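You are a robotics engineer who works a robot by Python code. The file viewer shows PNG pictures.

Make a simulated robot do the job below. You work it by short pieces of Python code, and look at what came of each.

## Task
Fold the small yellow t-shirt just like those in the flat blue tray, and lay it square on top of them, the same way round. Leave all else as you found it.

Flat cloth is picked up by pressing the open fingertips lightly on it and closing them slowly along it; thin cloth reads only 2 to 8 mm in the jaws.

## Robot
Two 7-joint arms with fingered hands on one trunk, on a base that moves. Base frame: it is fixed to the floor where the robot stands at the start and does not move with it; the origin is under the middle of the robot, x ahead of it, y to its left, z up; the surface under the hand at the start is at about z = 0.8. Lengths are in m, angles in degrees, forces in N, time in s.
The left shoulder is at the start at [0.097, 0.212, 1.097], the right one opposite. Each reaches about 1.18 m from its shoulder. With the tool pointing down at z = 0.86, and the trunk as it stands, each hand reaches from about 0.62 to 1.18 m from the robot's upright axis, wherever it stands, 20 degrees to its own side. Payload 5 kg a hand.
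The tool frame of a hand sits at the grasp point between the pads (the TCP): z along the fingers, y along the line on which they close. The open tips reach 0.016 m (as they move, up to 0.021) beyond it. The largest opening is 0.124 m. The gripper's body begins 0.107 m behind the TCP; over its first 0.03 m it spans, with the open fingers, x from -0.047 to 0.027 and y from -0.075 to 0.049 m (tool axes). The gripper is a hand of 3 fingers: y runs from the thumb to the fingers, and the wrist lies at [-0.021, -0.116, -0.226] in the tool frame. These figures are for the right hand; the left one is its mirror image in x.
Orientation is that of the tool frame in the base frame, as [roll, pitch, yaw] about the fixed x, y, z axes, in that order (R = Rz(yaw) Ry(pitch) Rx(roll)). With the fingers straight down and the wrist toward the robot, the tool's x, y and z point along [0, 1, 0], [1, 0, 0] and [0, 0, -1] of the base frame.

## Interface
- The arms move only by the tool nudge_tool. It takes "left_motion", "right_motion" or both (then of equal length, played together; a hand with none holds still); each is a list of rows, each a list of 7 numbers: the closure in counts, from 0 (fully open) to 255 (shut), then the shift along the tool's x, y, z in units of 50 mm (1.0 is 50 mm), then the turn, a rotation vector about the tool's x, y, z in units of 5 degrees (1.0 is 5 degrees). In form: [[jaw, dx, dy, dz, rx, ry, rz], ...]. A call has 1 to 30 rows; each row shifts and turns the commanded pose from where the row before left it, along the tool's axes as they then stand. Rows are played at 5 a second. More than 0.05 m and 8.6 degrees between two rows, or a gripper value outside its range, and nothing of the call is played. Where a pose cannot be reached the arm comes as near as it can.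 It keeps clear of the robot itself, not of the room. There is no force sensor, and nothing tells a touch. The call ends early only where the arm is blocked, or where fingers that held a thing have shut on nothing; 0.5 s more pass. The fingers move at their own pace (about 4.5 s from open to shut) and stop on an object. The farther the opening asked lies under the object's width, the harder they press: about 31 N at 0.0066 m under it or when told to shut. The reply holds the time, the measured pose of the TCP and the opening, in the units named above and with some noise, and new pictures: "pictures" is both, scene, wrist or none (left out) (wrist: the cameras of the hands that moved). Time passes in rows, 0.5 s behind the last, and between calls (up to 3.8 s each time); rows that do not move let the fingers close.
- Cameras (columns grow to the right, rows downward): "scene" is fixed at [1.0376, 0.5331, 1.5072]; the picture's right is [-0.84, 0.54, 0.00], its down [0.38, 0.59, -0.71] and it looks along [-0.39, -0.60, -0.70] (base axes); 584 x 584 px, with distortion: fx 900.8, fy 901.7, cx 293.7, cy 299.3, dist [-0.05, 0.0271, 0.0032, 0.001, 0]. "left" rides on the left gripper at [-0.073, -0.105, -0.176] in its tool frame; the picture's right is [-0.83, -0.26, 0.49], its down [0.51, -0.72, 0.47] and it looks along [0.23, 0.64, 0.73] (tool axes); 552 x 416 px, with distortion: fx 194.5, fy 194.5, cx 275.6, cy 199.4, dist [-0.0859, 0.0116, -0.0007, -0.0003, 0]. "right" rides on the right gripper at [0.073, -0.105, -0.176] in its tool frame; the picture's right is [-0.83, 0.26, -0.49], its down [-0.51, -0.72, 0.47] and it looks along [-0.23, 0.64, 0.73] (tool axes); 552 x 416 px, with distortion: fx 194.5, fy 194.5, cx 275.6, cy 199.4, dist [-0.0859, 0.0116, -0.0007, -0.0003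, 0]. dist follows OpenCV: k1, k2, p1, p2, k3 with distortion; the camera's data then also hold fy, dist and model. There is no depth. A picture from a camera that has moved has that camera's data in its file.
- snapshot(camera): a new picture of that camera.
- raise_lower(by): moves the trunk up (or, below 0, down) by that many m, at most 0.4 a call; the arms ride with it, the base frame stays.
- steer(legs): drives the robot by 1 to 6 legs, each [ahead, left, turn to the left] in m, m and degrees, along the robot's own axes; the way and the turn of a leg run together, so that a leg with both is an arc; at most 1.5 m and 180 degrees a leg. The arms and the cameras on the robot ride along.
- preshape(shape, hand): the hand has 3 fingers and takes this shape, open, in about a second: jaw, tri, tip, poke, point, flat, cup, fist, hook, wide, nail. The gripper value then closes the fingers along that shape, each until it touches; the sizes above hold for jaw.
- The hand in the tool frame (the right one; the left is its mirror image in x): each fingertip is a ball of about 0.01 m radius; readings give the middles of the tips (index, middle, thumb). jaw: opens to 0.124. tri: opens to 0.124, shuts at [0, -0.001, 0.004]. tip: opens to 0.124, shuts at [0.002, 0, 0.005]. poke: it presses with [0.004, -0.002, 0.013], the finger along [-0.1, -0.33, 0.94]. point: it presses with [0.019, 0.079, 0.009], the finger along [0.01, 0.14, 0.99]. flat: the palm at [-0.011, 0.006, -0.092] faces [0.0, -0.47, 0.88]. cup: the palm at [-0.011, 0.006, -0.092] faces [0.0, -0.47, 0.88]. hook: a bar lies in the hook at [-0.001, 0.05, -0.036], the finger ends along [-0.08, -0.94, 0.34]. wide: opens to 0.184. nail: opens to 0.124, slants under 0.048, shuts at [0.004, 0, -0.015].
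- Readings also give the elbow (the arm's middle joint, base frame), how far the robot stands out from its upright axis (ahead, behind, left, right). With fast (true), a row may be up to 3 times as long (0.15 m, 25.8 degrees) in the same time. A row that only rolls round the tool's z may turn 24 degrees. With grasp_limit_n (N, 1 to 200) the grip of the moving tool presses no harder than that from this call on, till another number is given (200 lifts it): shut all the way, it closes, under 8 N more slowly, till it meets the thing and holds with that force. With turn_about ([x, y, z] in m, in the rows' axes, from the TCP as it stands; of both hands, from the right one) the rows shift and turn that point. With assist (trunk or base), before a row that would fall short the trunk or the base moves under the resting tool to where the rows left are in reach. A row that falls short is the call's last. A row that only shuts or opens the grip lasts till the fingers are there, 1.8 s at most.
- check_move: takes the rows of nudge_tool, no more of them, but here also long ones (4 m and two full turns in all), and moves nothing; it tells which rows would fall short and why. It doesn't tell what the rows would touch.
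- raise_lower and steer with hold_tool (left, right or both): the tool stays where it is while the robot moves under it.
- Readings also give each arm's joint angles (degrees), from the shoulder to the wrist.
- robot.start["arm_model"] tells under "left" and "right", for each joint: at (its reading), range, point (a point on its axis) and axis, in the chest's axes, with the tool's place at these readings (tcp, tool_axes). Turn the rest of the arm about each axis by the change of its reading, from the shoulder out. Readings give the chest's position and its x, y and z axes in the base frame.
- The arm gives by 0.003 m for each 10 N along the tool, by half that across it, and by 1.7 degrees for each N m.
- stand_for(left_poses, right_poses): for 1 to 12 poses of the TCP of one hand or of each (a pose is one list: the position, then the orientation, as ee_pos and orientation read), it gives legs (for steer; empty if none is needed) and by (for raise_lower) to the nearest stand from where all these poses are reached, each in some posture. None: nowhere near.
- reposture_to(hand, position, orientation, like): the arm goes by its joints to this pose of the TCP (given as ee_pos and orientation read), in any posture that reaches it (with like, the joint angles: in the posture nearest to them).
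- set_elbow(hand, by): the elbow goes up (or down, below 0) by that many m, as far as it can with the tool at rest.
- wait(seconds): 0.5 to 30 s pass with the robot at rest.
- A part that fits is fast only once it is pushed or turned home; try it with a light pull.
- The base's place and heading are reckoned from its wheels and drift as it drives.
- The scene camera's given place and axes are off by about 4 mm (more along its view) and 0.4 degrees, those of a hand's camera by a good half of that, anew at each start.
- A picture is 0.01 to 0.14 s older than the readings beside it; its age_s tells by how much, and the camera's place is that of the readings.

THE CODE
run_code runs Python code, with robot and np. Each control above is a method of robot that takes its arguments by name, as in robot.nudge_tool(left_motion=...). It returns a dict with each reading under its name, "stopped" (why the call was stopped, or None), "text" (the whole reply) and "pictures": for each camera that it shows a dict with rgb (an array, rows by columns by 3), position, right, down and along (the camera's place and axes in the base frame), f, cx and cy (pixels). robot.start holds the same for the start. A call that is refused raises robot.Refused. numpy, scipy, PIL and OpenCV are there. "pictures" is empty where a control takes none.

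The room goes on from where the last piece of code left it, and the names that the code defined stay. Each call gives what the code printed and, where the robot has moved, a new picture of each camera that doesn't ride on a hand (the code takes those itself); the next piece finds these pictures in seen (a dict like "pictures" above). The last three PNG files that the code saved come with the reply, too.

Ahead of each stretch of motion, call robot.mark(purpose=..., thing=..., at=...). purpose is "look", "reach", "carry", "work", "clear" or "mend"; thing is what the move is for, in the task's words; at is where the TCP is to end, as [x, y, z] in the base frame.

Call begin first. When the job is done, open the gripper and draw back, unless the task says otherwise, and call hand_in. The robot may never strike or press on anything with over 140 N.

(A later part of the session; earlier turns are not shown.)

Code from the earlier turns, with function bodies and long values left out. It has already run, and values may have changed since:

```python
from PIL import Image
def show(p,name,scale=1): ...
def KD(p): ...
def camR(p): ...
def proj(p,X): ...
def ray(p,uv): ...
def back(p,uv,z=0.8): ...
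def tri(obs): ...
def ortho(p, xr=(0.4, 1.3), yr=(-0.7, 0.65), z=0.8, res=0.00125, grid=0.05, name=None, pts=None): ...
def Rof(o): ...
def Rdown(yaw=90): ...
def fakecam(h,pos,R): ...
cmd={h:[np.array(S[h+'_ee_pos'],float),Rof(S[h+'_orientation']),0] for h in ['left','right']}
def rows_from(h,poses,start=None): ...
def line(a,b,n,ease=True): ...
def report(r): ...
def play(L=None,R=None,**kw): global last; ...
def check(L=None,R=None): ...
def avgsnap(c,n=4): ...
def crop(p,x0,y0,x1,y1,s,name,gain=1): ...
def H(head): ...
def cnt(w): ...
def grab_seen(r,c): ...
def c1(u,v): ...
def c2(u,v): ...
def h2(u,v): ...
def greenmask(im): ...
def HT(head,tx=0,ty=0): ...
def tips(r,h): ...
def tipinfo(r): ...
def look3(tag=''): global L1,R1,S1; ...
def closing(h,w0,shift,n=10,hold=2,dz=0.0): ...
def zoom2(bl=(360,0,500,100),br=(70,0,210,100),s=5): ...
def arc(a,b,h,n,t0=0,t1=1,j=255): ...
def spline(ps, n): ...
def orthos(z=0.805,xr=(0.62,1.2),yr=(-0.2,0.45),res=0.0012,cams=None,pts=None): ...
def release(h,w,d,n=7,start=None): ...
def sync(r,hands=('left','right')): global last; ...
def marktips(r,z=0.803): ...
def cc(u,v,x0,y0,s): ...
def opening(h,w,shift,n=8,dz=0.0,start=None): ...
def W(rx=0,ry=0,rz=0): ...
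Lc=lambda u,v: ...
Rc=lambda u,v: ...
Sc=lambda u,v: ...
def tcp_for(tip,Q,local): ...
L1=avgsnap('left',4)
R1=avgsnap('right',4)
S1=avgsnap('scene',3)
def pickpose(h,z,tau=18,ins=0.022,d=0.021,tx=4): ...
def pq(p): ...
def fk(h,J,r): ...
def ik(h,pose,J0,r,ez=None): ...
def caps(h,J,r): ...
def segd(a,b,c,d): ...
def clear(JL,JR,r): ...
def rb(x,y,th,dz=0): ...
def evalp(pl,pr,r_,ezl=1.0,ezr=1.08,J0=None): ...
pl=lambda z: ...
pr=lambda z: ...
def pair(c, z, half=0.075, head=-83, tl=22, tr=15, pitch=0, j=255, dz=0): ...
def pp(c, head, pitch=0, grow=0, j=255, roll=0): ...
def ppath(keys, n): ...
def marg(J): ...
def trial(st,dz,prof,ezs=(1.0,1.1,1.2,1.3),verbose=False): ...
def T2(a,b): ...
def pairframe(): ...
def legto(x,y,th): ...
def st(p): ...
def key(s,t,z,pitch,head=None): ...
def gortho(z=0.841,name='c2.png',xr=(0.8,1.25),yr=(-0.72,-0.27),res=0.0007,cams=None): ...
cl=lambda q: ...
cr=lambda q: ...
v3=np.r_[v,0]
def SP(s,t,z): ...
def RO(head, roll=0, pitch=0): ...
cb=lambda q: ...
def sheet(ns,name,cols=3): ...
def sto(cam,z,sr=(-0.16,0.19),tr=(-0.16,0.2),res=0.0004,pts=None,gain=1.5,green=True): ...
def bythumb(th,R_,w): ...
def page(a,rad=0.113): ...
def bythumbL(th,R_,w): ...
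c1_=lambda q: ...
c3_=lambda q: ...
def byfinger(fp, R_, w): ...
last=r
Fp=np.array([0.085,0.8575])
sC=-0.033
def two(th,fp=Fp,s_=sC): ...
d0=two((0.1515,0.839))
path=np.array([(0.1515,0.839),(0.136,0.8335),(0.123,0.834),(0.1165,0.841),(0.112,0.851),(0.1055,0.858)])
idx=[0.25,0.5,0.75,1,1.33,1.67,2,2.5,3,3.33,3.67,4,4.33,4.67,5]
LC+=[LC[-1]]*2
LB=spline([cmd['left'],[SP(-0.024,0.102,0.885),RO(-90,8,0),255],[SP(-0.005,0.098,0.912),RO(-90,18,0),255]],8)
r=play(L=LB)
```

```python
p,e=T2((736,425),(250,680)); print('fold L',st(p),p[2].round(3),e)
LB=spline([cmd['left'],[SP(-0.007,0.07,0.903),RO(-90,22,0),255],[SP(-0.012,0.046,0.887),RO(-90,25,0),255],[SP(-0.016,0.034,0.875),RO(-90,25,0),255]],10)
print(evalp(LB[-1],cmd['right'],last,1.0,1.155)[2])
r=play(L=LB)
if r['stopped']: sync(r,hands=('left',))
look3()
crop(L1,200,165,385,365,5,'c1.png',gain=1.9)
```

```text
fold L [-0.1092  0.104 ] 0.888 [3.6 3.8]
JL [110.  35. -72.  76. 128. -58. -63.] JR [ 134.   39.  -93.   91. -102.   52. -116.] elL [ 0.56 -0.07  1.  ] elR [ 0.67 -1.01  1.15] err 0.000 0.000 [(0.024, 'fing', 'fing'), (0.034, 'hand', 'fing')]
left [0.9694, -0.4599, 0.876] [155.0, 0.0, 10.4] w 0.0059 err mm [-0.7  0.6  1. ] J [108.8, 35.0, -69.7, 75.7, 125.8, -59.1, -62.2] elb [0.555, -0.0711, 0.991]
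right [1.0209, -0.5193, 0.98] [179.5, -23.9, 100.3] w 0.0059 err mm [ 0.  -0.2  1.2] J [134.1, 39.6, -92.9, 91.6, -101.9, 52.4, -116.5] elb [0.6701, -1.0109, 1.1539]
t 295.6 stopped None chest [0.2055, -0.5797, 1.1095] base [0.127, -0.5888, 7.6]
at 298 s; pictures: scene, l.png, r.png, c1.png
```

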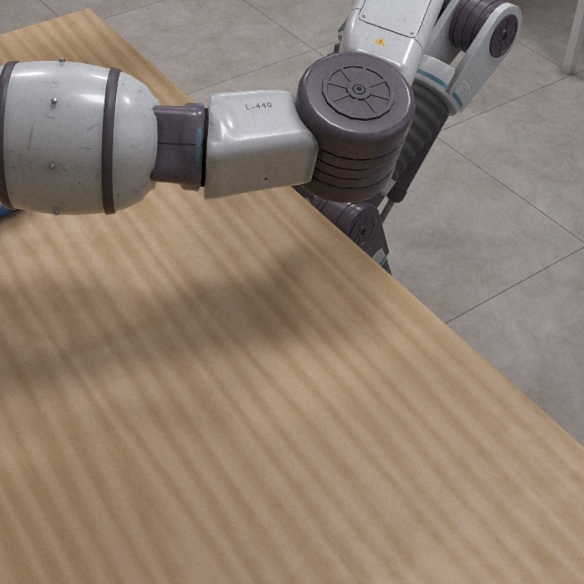

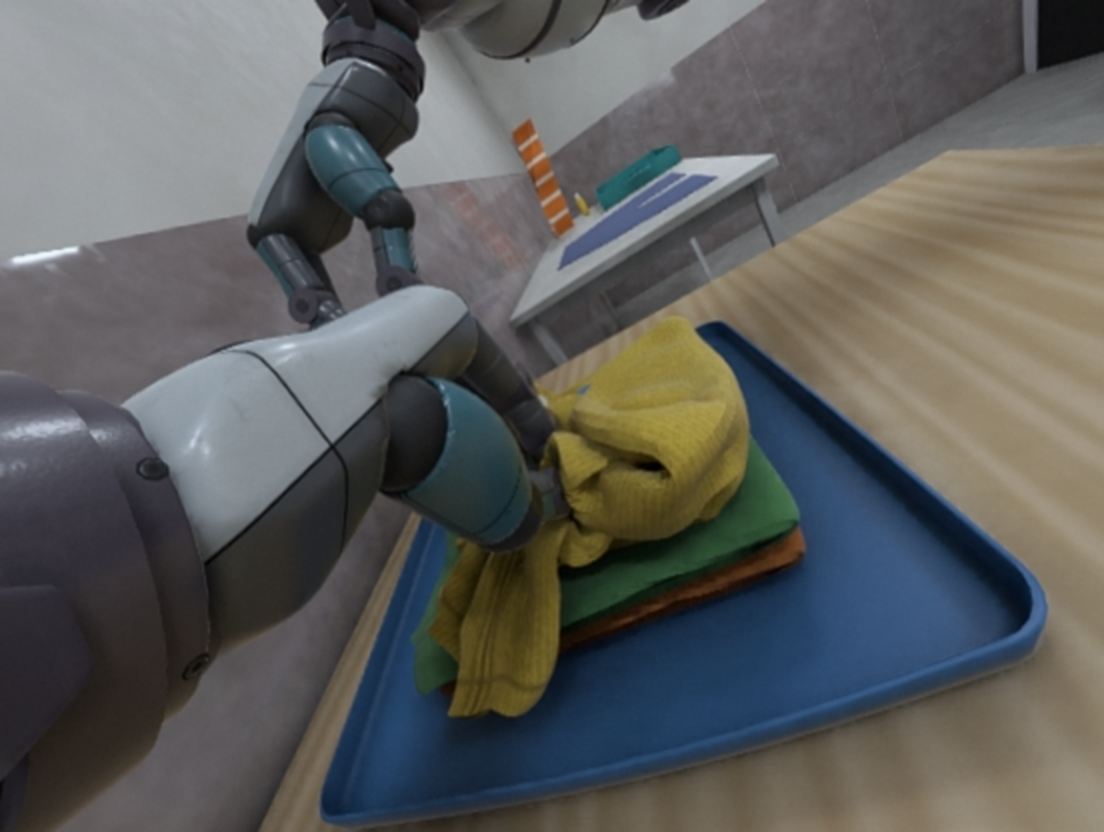

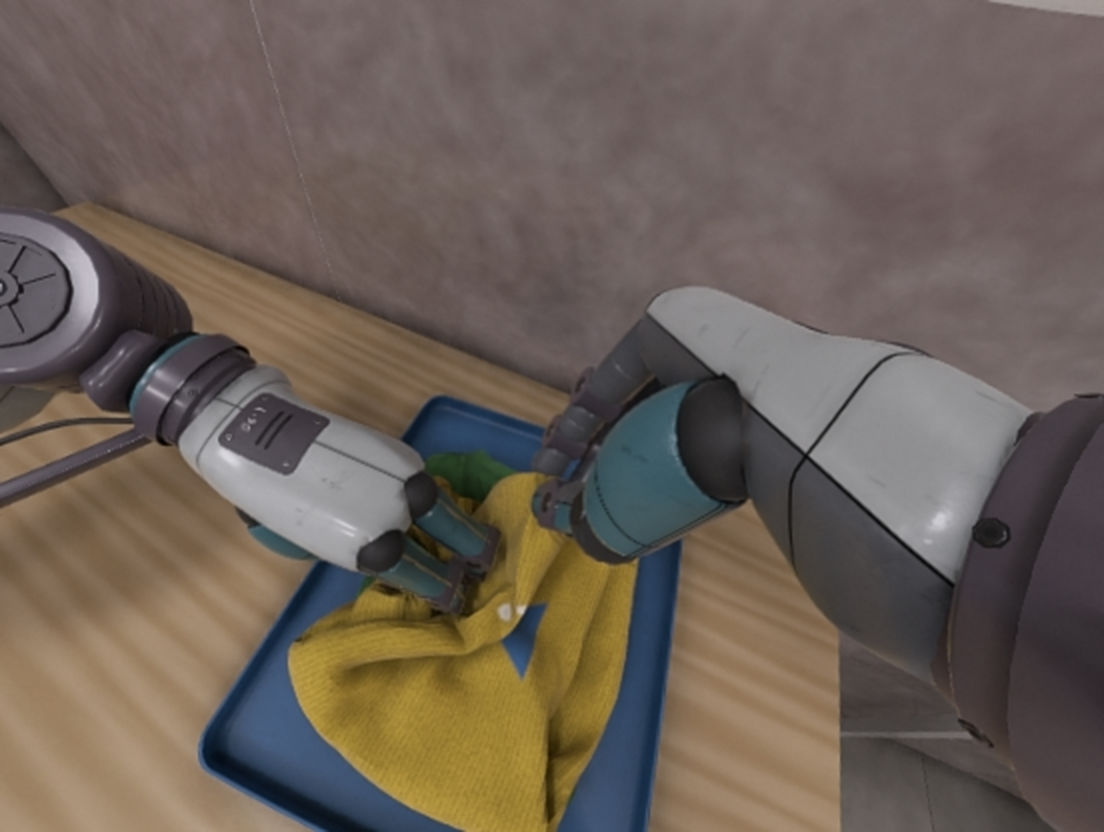

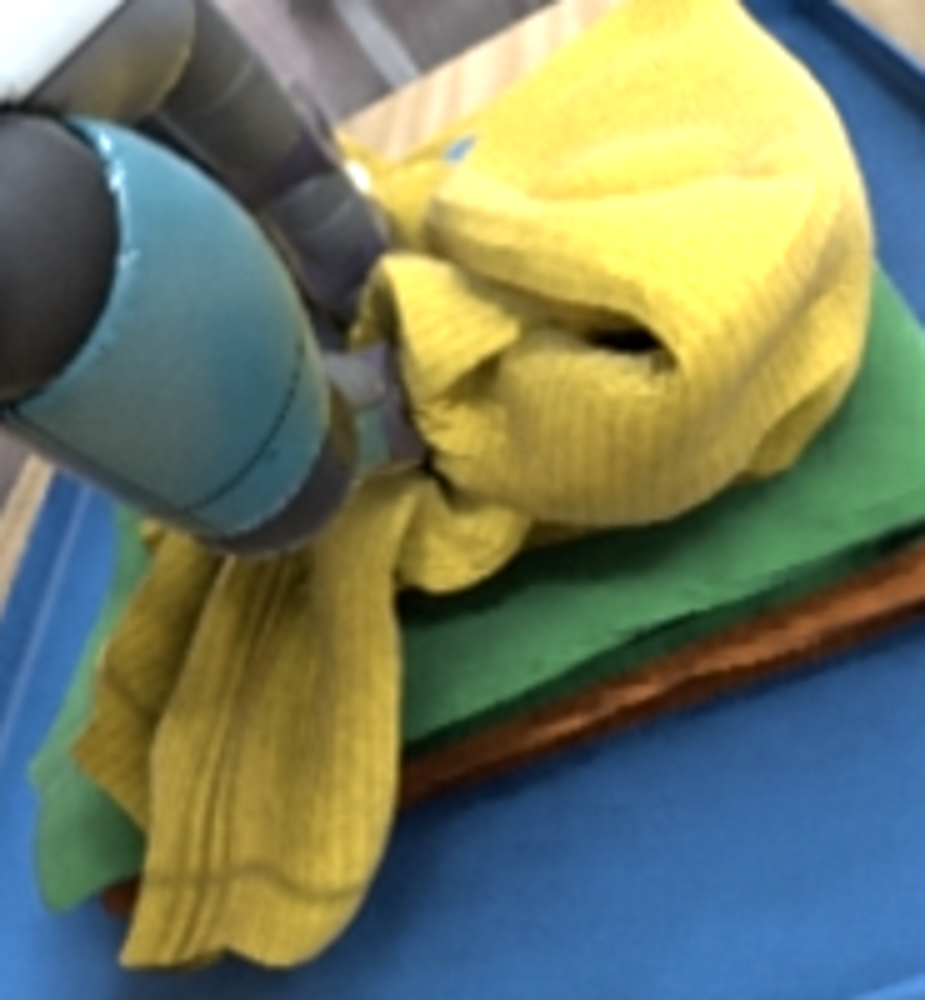

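```python
for z in (0.84,0.855): print(z,st(back(L1,[(224.5,357.5),(258,358),(279,320),(229,315),(215,315)],z)).tolist())
a0=[SP(-0.026,0.048,0.873),RO(-90,22,0),255]
LB=line(cmd['left'],a0,4)
f0=a0[0]+a0[1].apply([0,0.0095,0.0048])
for i in range(1,8):
    t_=i/7; LB.append(byfinger(f0+np.array([0,0,0.008*t_])+v3*0.004*t_,RO(-90,22-8*t_,0),0.008+0.03*t_))
hl=byfinger(SP(0.04,0.09,0.905),RO(-80,17,0),0.048)
m_=byfinger(SP(-0.018,0.07,0.91),RO(-90,15,0),0.048)
LB+=spline([LB[-1],m_,hl],9)
rc=check(L=LB)
robot.mark(purpose='mend',thing='small yellow t-shirt',at=[float(x) for x in hl[0]])
r=play(L=LB)
if r['stopped']: sync(r,hands=('left',))
look3()
crop(L1,215,145,415,345,5,'c1.png',gain=1.8)
```

```text
0.84 [[0.0658, 0.117], [0.0259, 0.1267], [0.0034, 0.1008], [0.0698, 0.0724], [0.094, 0.0641]]
0.855 [[0.0503, 0.1257], [0.0143, 0.1344], [-0.0059, 0.1111], [0.0538, 0.0855], [0.0756, 0.0781]]
every row is in reach
left fingertips at the last pose, as now bent (base frame): [[1.001, -0.379, 0.9], [1.022, -0.369, 0.899], [0.999, -0.358, 0.897]]
left [1.0034, -0.3638, 0.8997] [163.2, 3.1, 20.0] w 0.0482 err mm [ 0.2  0.1 -0.2] J [115.9, 37.5, -74.1, 69.1, 123.0, -63.1, -54.6] elb [0.552, -0.054, 1.0392]
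right [1.0211, -0.5193, 0.98] [179.6, -24.0, 100.2] w 0.0059 err mm [ 0.2 -0.2  1.2] J [134.2, 39.6, -92.8, 91.6, -101.8, 52.5, -116.5] elb [0.67, -1.0111, 1.1528]
t 302.5 stopped None chest [0.2059, -0.5795, 1.1085] base [0.127, -0.5888, 7.6]
at 304 s; pictures: scene, l.png, r.png, c1.png
```

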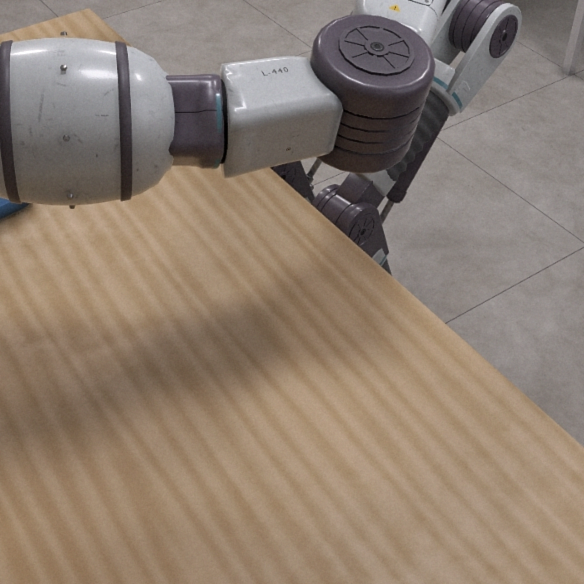

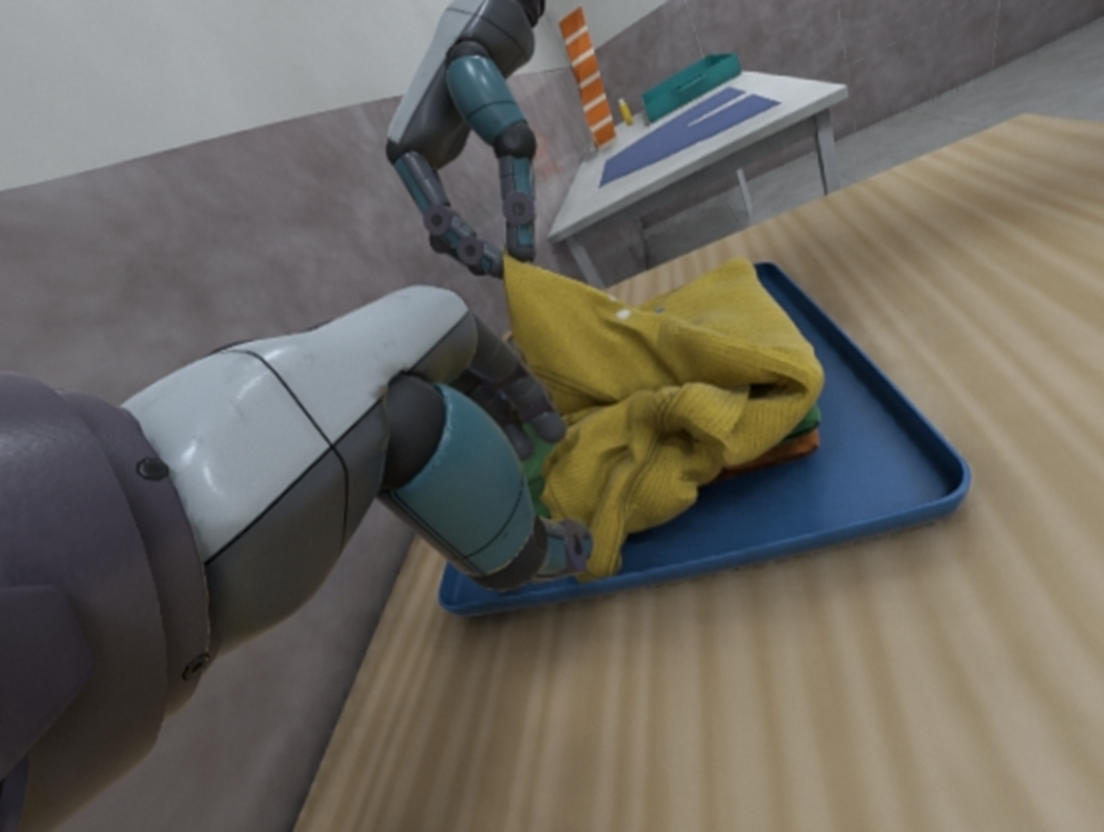

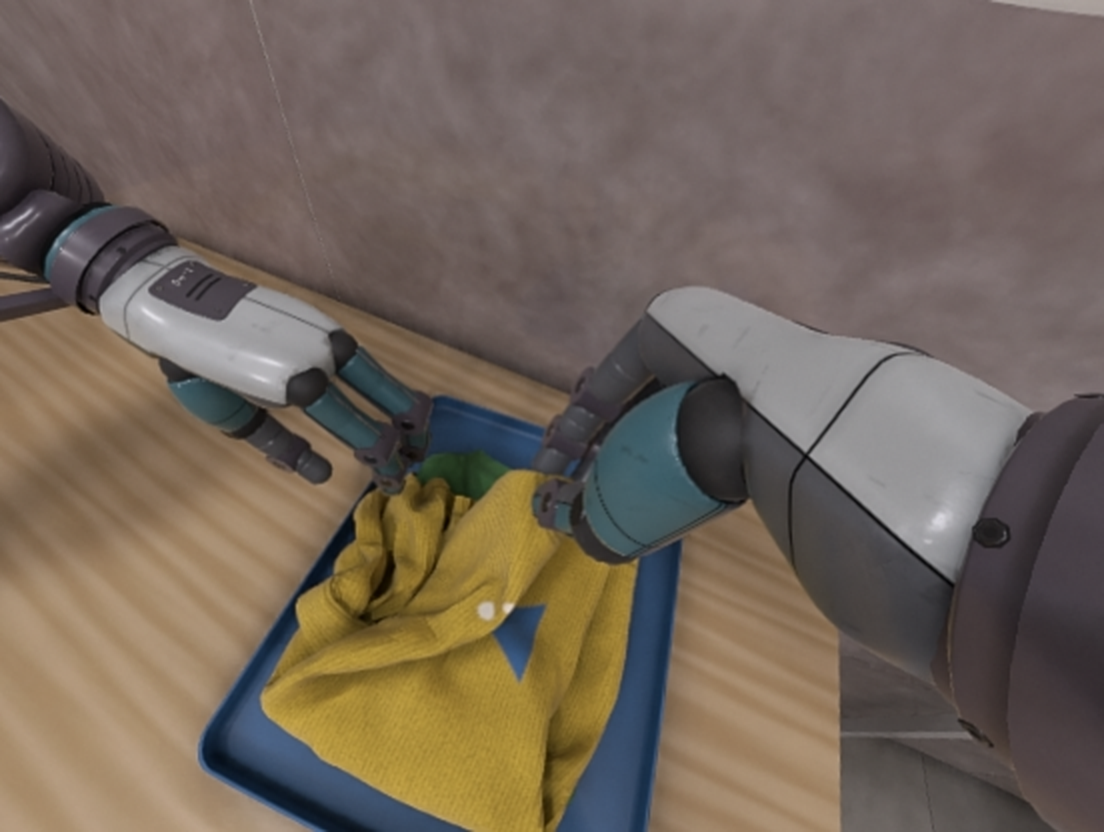

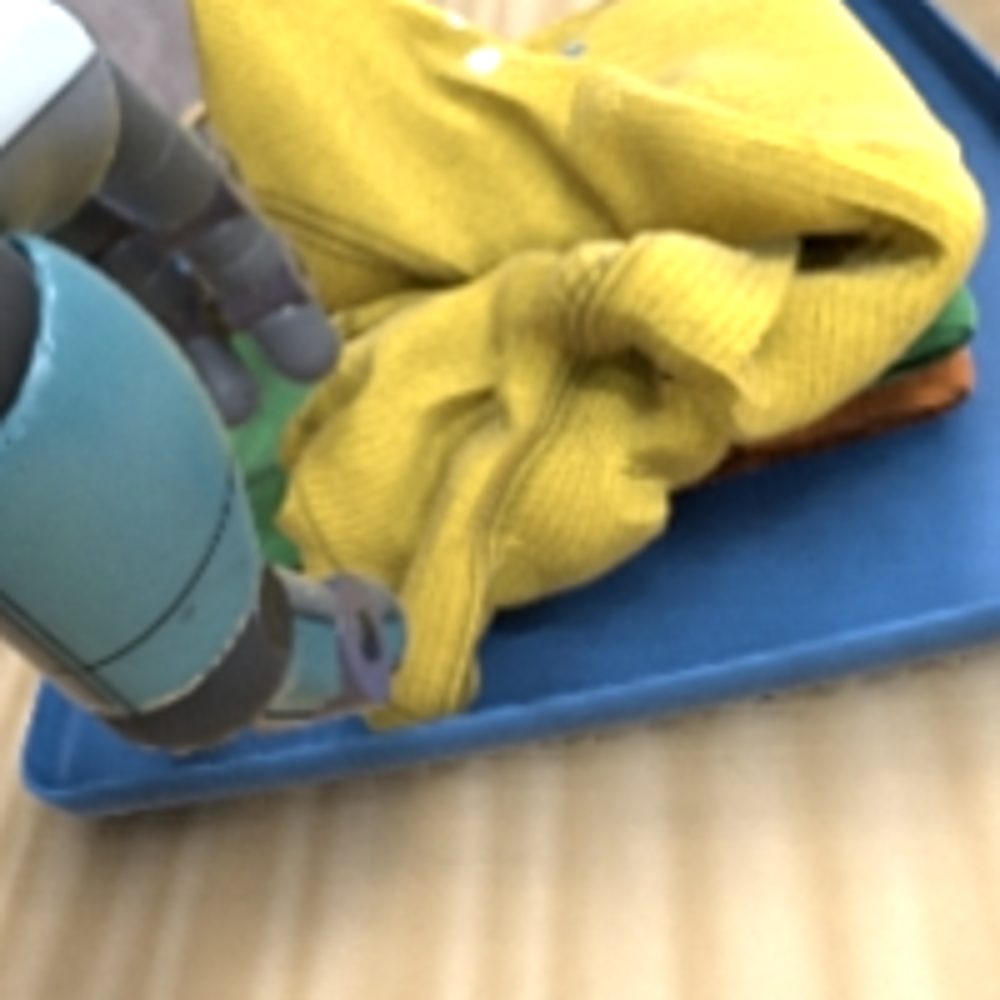

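```python
Le_=avgsnap('left',8);Re_=avgsnap('right',8)
crop(Le_,260,180,390,305,8,'c1.png',gain=1.9)
crop(Re_,130,225,255,340,8,'c3.png',gain=1.8)
Image.fromarray(np.hstack([sto(cm,0.84,(-0.15,0.11),(0.0,0.17),0.00028,tips(last,'left'),gain=1.6) for cm in (Le_,Re_)])).save('c2.png')
```

```text
at 305 s; pictures: c1.png, c3.png, c2.png
```

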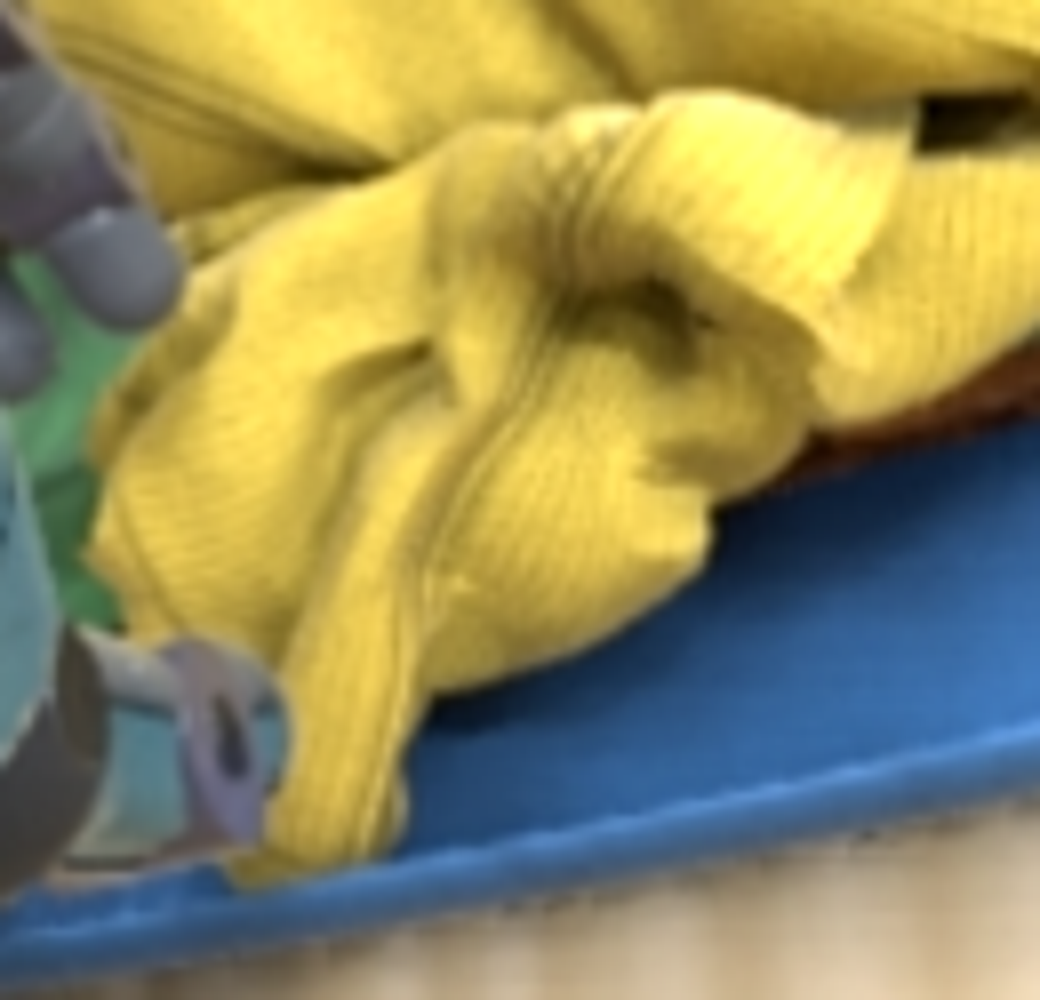

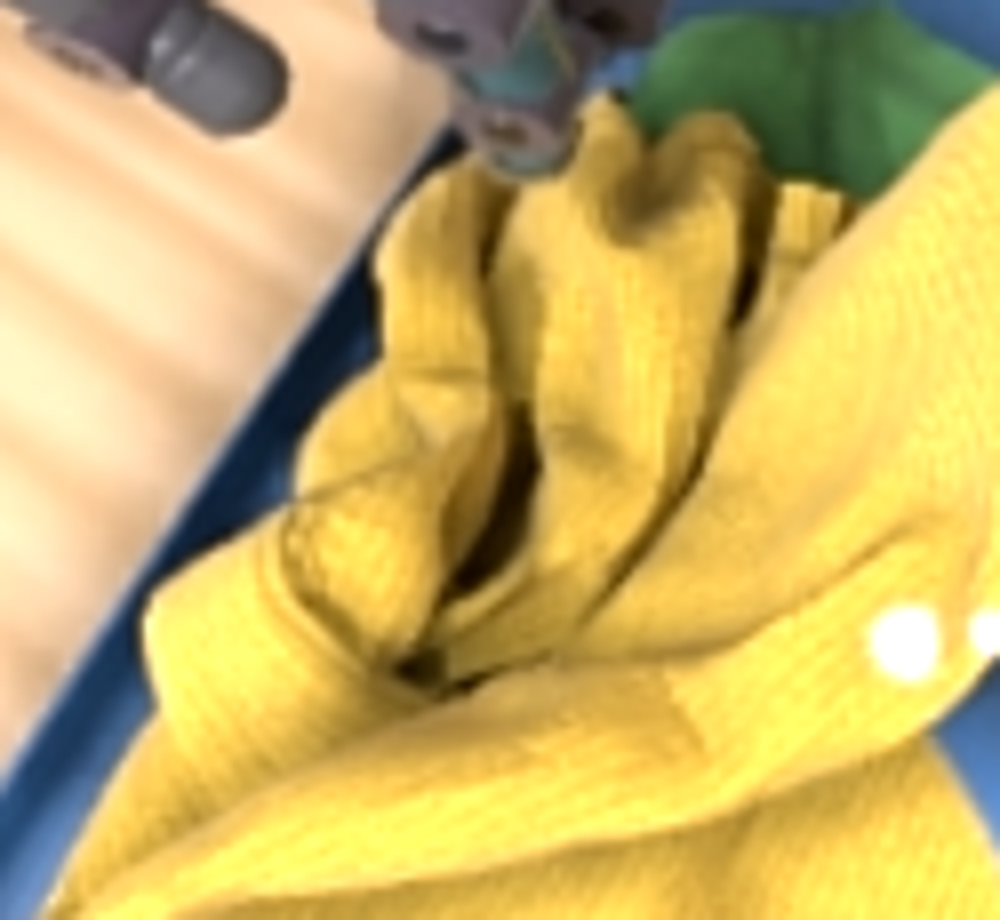

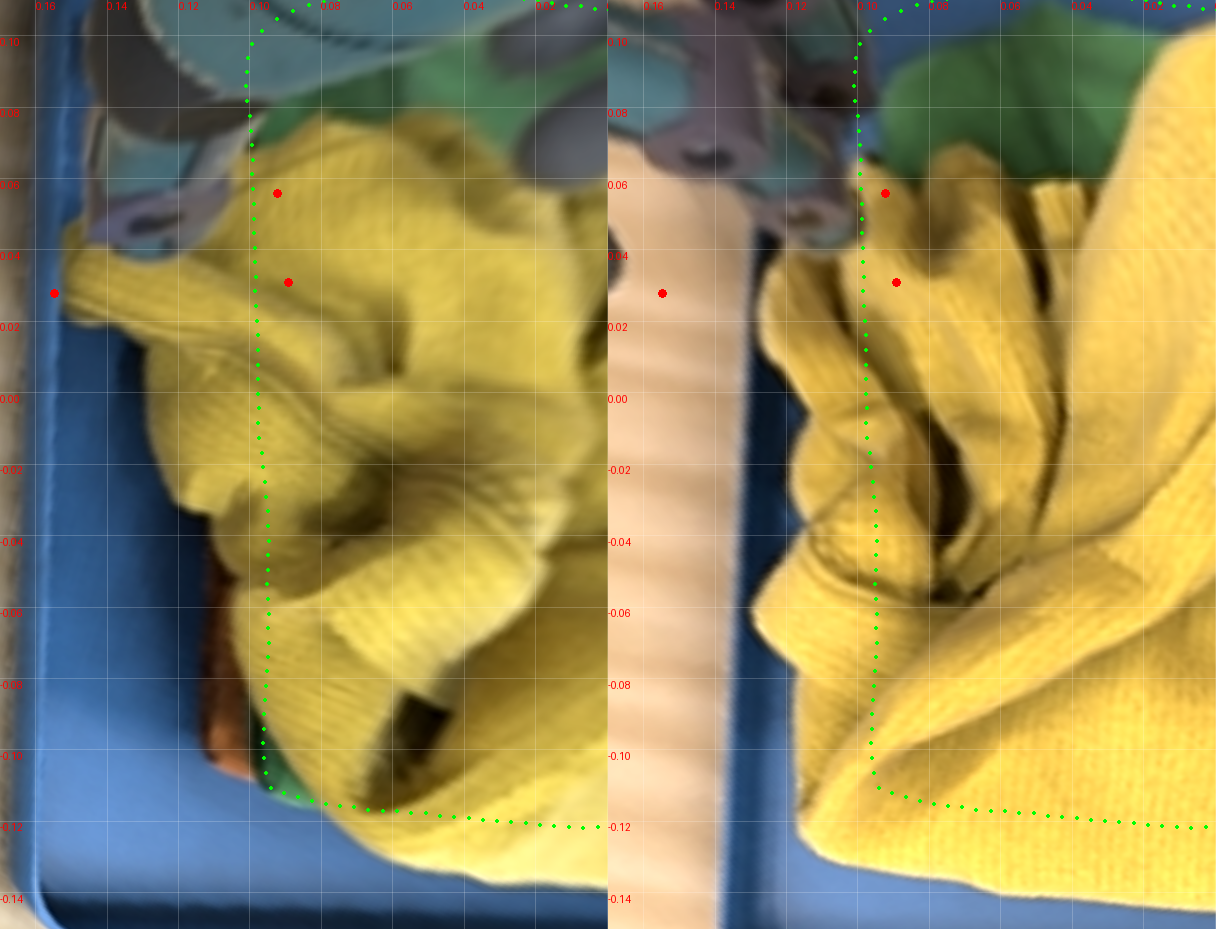

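```python
e1=lambda q:(260+q[0]/8-0.5,180+q[1]/8-0.5); e3=lambda q:(130+q[0]/8-0.5,225+q[1]/8-0.5)
for k_,a,b in [('knee a',(400,800),(378,262)),('knee b',(425,600),(378,262)),('knee c',(360,855),(378,262)),('kink',(440,395),(480,378)),('bump1',(88,555),(600,100)),('bump2',(95,440),(715,118)),('bulge',(708,530),(300,470)),('near bulge',(825,330),(148,615)),('top',(600,110),(300,520)),('tip',(228,875),(465,160))]:
    p,e=tri([(Le_,e1(a)),(Re_,e3(b))]); print(k_,st(p),p[2].round(3),np.round(np.linalg.norm(e,axis=1),1))
for q in [(228,875),(360,860),(400,800),(340,740),(350,640),(380,520)]:
    print(q,[(z,st(back(Le_,e1(q),z))[0].tolist()) for z in (0.81,0.825,0.84,0.855)])
for q in [(465,160),(420,190),(378,262),(385,370),(440,280)]:
    print(q,[(z,st(back(Re_,e3(q),z))[0].tolist()) for z in (0.81,0.825,0.84,0.855)])
```

```text
knee a [0.0217 0.1351] 0.823 [3.4 2.5]
knee b [0.0088 0.1202] 0.851 [0.2 0.2]
knee c [0.0274 0.1393] 0.817 [6.5 4.6]
kink [-0.0035  0.0869] 0.856 [2.5 2.2]
bump1 [0.0618 0.095 ] 0.855 [3.3 2.6]
bump2 [0.064  0.0686] 0.855 [1.9 1.6]
bulge [-0.0323  0.116 ] 0.841 [0.7 0.6]
near bulge [-0.0623  0.1129] 0.871 [3.5 3. ]
top [-0.0448  0.0854] 0.898 [2.2 2.1]
tip [0.0557 0.1353] 0.813 [4.2 3. ]
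(228, 875) [(0.81, [0.0637, 0.133]), (0.825, [0.0559, 0.1412]), (0.84, [0.0481, 0.1495]), (0.855, [0.0403, 0.1578])]
(360, 860) [(0.81, [0.0392, 0.1358]), (0.825, [0.033, 0.1439]), (0.84, [0.0267, 0.152]), (0.855, [0.0205, 0.1601])]
(400, 800) [(0.81, [0.0312, 0.1272]), (0.825, [0.0255, 0.1358]), (0.84, [0.0198, 0.1445]), (0.855, [0.0141, 0.1531])]
(340, 740) [(0.81, [0.0413, 0.1132]), (0.825, [0.0349, 0.1228]), (0.84, [0.0286, 0.1323]), (0.855, [0.0222, 0.1419])]
(350, 640) [(0.81, [0.0379, 0.0937]), (0.825, [0.0318, 0.1045]), (0.84, [0.0256, 0.1153]), (0.855, [0.0195, 0.1262])]
(380, 520) [(0.81, [0.0296, 0.0691]), (0.825, [0.024, 0.0815]), (0.84, [0.0184, 0.0939]), (0.855, [0.0128, 0.1064])]
(465, 160) [(0.81, [0.0509, 0.135]), (0.825, [0.0453, 0.1278]), (0.84, [0.0397, 0.1206]), (0.855, [0.0342, 0.1134])]
(420, 190) [(0.81, [0.0403, 0.141]), (0.825, [0.0352, 0.1336]), (0.84, [0.03, 0.1261]), (0.855, [0.0249, 0.1187])]
(378, 262) [(0.81, [0.0209, 0.1405]), (0.825, [0.0166, 0.1331]), (0.84, [0.0123, 0.1256]), (0.855, [0.0079, 0.1182])]
(385, 370) [(0.81, [-0.0011, 0.1253]), (0.825, [-0.0045, 0.1185]), (0.84, [-0.0079, 0.1117]), (0.855, [-0.0113, 0.1049])]
(440, 280) [(0.81, [0.0217, 0.1247]), (0.825, [0.0174, 0.1179]), (0.84, [0.013, 0.1112]), (0.855, [0.0086, 0.1044])]
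at 305 s; pictures: none, as the robot has not moved
```

```python
g_=cnt(0.056)
h1=[SP(0.033,0.132,0.885),RO(-8,12,0),g_]; dl=[SP(0.034,0.1265,0.837),RO(-8,10,0),g_]
LB=line(cmd['left'],h1,11)+line(h1,dl,7)
rc=check(L=LB); print(evalp(dl,cmd['right'],last,1.0,1.155)[2])
robot.mark(purpose='mend',thing='small yellow t-shirt',at=[float(x) for x in dl[0]])
r=play(L=LB)
if r['stopped']: sync(r,hands=('left',))
look3(); print(st(tips(r,'left')),tips(r,'left')[:,2])
crop(R1,130,180,260,340,6,'c1.png',gain=1.8); crop(L1,225,170,375,370,5,'c2.png',gain=2.0)
```

```text
every row is in reach
left fingertips at the last pose, as now bent (base frame): [[1.036, -0.369, 0.835], [1.036, -0.344, 0.83], [0.967, -0.362, 0.833]]
JL [110.  40. -72.  92.  56. -65.  51.] JR [ 134.   40.  -93.   92. -102.   52. -116.] elL [ 0.53 -0.04  1.  ] elR [ 0.67 -1.01  1.15] err 0.000 0.000 [(0.128, 'hand', 'fing'), (0.129, 'cam', 'fing')]
left [1.0024, -0.3606, 0.8371] [178.6, 10.2, 92.4] w 0.0549 err mm [ 0.  -0.2  0.1] J [129.6, 41.2, -100.5, 92.5, 65.8, -50.4, 60.7] elb [0.5359, -0.0309, 1.1128]
right [1.0208, -0.5193, 0.9804] [179.4, -24.0, 100.2] w 0.0059 err mm [-0.1 -0.2  1.6] J [134.5, 39.6, -92.7, 91.6, -101.7, 52.6, -116.5] elb [0.6709, -1.0108, 1.1519]
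t 308.8 stopped None chest [0.2062, -0.5796, 1.1063] base [0.1269, -0.5888, 7.6]
[[ 0.0694  0.112 ]
 [ 0.0747  0.1356]
 [-0.0044  0.1308]] [0.8345 0.8299 0.8344]
at 309 s; pictures: scene, r.png, c1.png, c2.png
```

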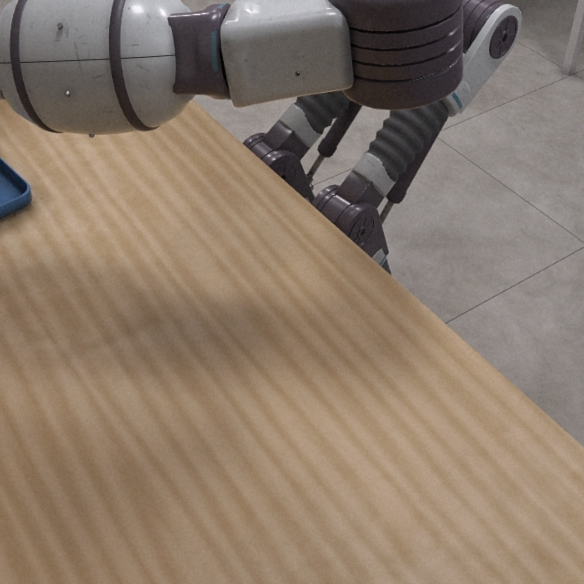

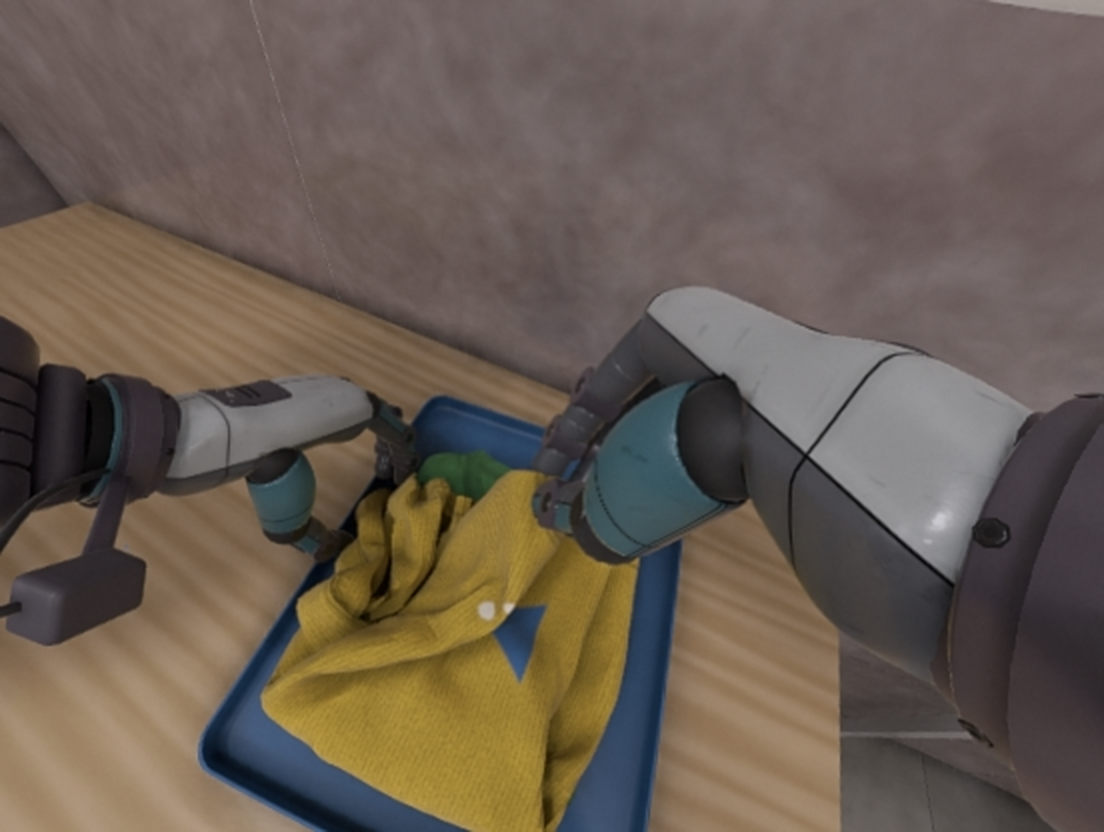

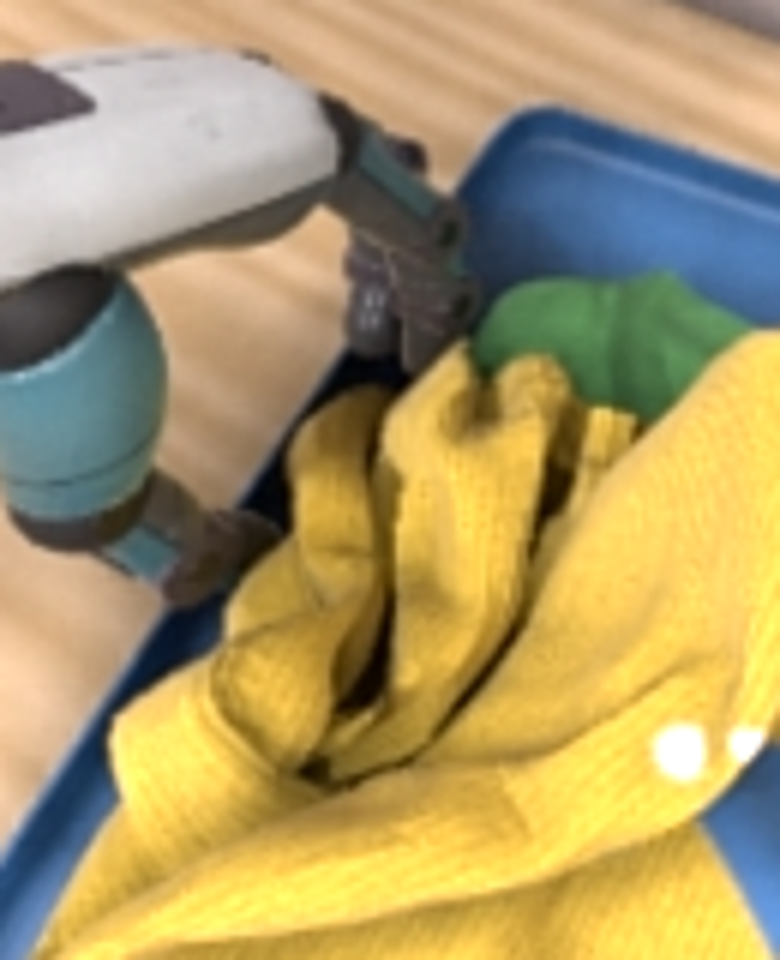

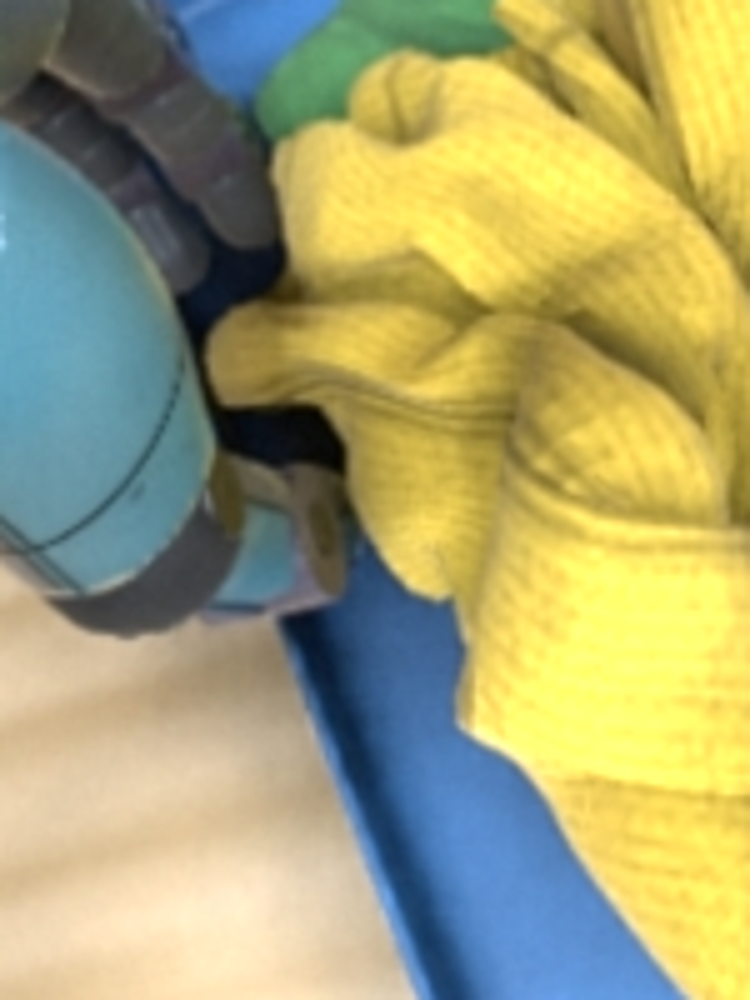

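```python
p_,R_,_=cmd['left']
LB=[[p_+np.array([0,0,-0.001*i/12])-v3*0.001*i/12,R_,cnt(0.056*(1-i/12))] for i in range(1,13)]
LB[-1][2]=255; LB+=[LB[-1]]*2
r=play(L=LB)
look3(); print(r['left_fingertips'])
crop(L1,225,170,375,370,5,'c2.png',gain=2.0)
```

```text
left [1.0025, -0.3609, 0.8372] [178.6, 10.2, 92.3] w 0.0442 err mm [-0.1  0.5  1.2] J [129.6, 41.2, -100.5, 92.5, 65.8, -50.4, 60.7] elb [0.5359, -0.0309, 1.1128]
right [1.0209, -0.5194, 0.9801] [179.4, -24.0, 100.2] w 0.0059 err mm [ 0.  -0.3  1.3] J [134.5, 39.6, -92.7, 91.6, -101.7, 52.6, -116.5] elb [0.6709, -1.0108, 1.1519]
t 310.2 stopped stopped in row 2 (left hand): the held thing left the tool; the commanded pose is now the measured one chest [0.2063, -0.5797, 1.1062] base [0.127, -0.5888, 7.6]
[[-0.0088, 0.0322, 0.005], [0.0161, 0.0329, 0.0055], [-0.0002, -0.0333, 0.0029]]
at 311 s; pictures: scene, l.png, r.png, c2.png
```

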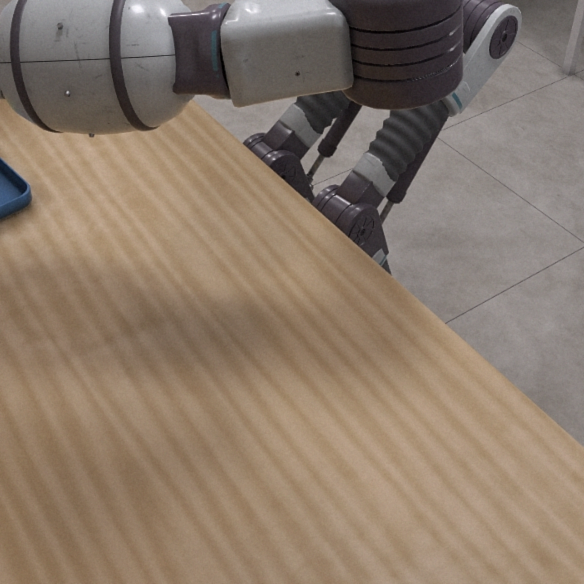

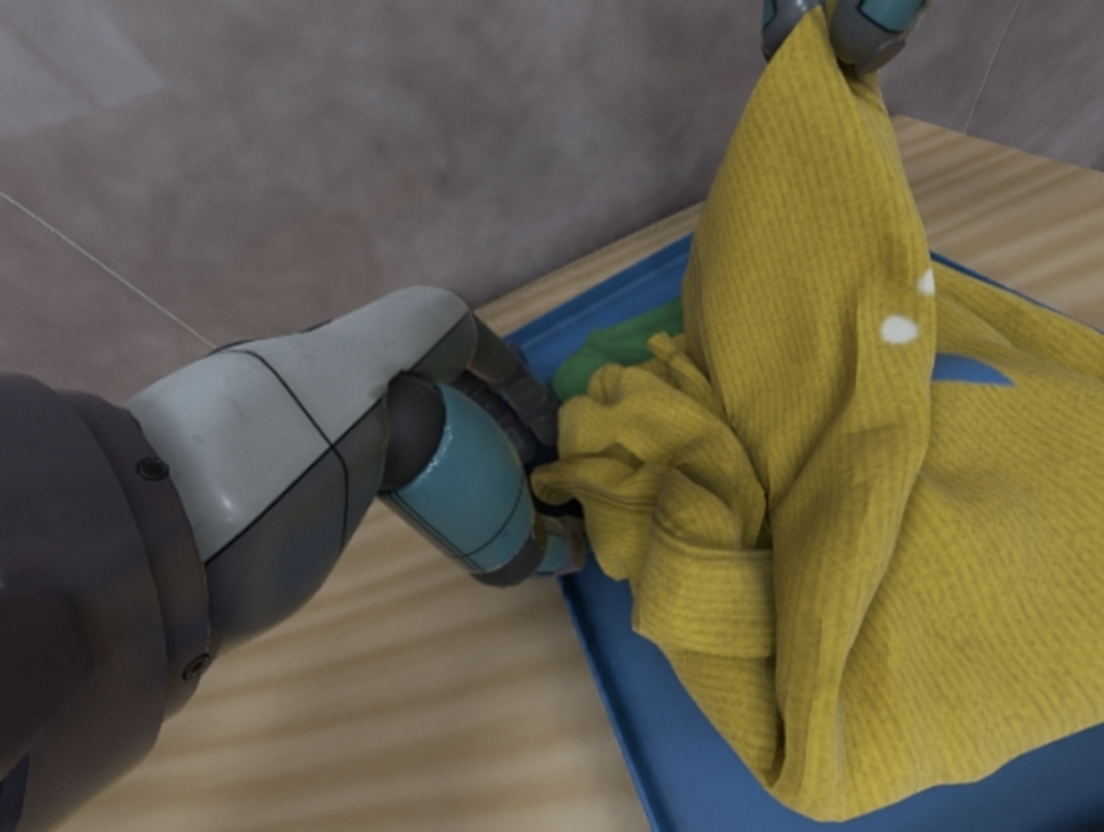

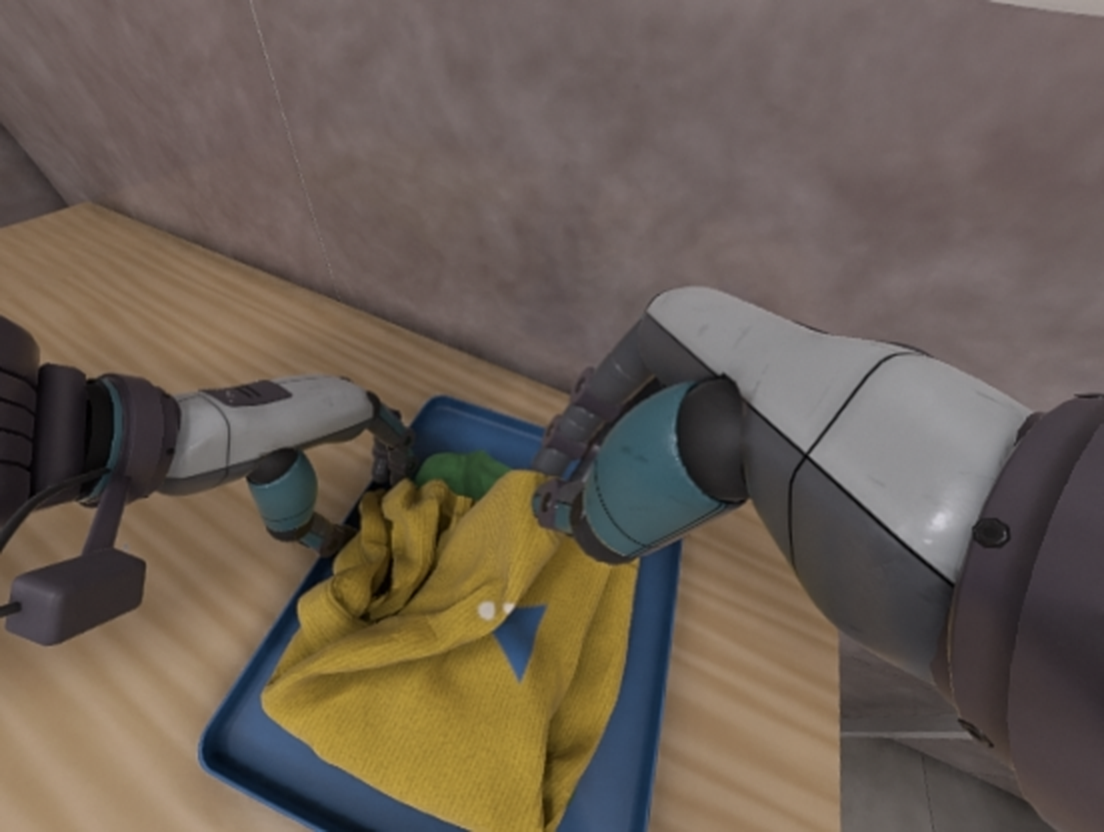

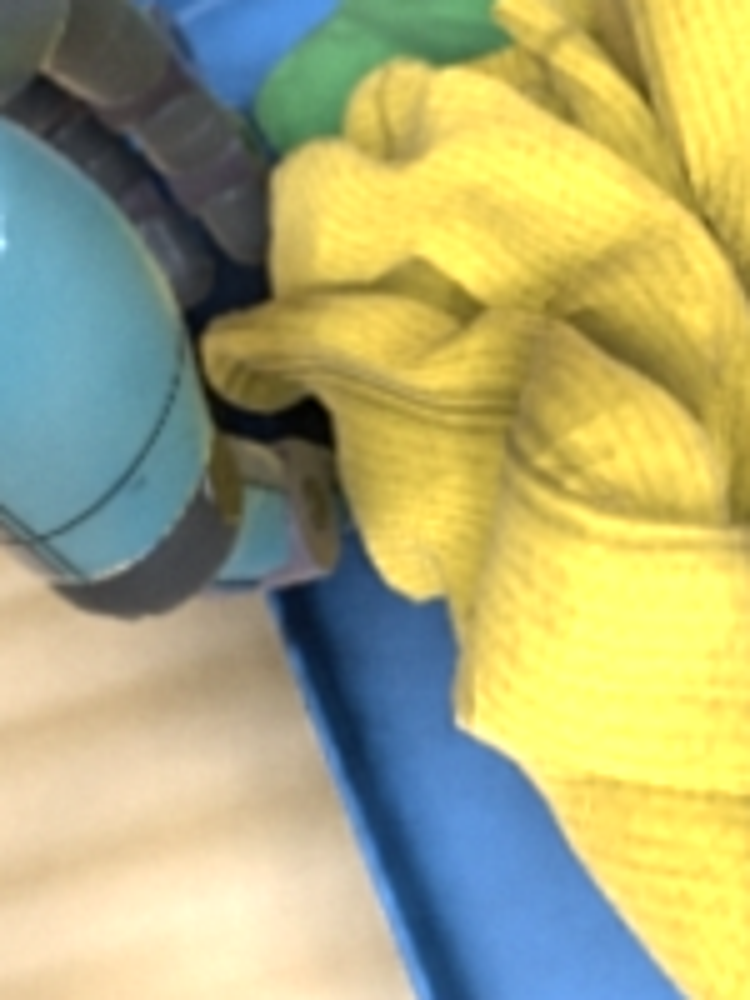

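```python
sync(last,hands=('left',))
look3()
crop(S1,0,0,584,584,2,'s.png')
print(S1['position'],S1['along'])
```

```text
left [1.0025, -0.3609, 0.8372] [178.6, 10.2, 92.3] w 0.0442 err mm [0. 0. 0.] J [129.6, 41.2, -100.5, 92.5, 65.8, -50.4, 60.7] elb [0.5359, -0.0309, 1.1128]
right [1.0209, -0.5194, 0.9801] [179.4, -24.0, 100.2] w 0.0059 err mm [ 0.  -0.3  1.3] J [134.5, 39.6, -92.7, 91.6, -101.7, 52.6, -116.5] elb [0.6709, -1.0108, 1.1519]
t 310.2 stopped stopped in row 2 (left hand): the held thing left the tool; the commanded pose is now the measured one chest [0.2063, -0.5797, 1.1062] base [0.127, -0.5888, 7.6]
[1.0376 0.5331 1.5072] [-0.3858 -0.5956 -0.7045]
at 311 s; pictures: l.png, r.png, s.png
```

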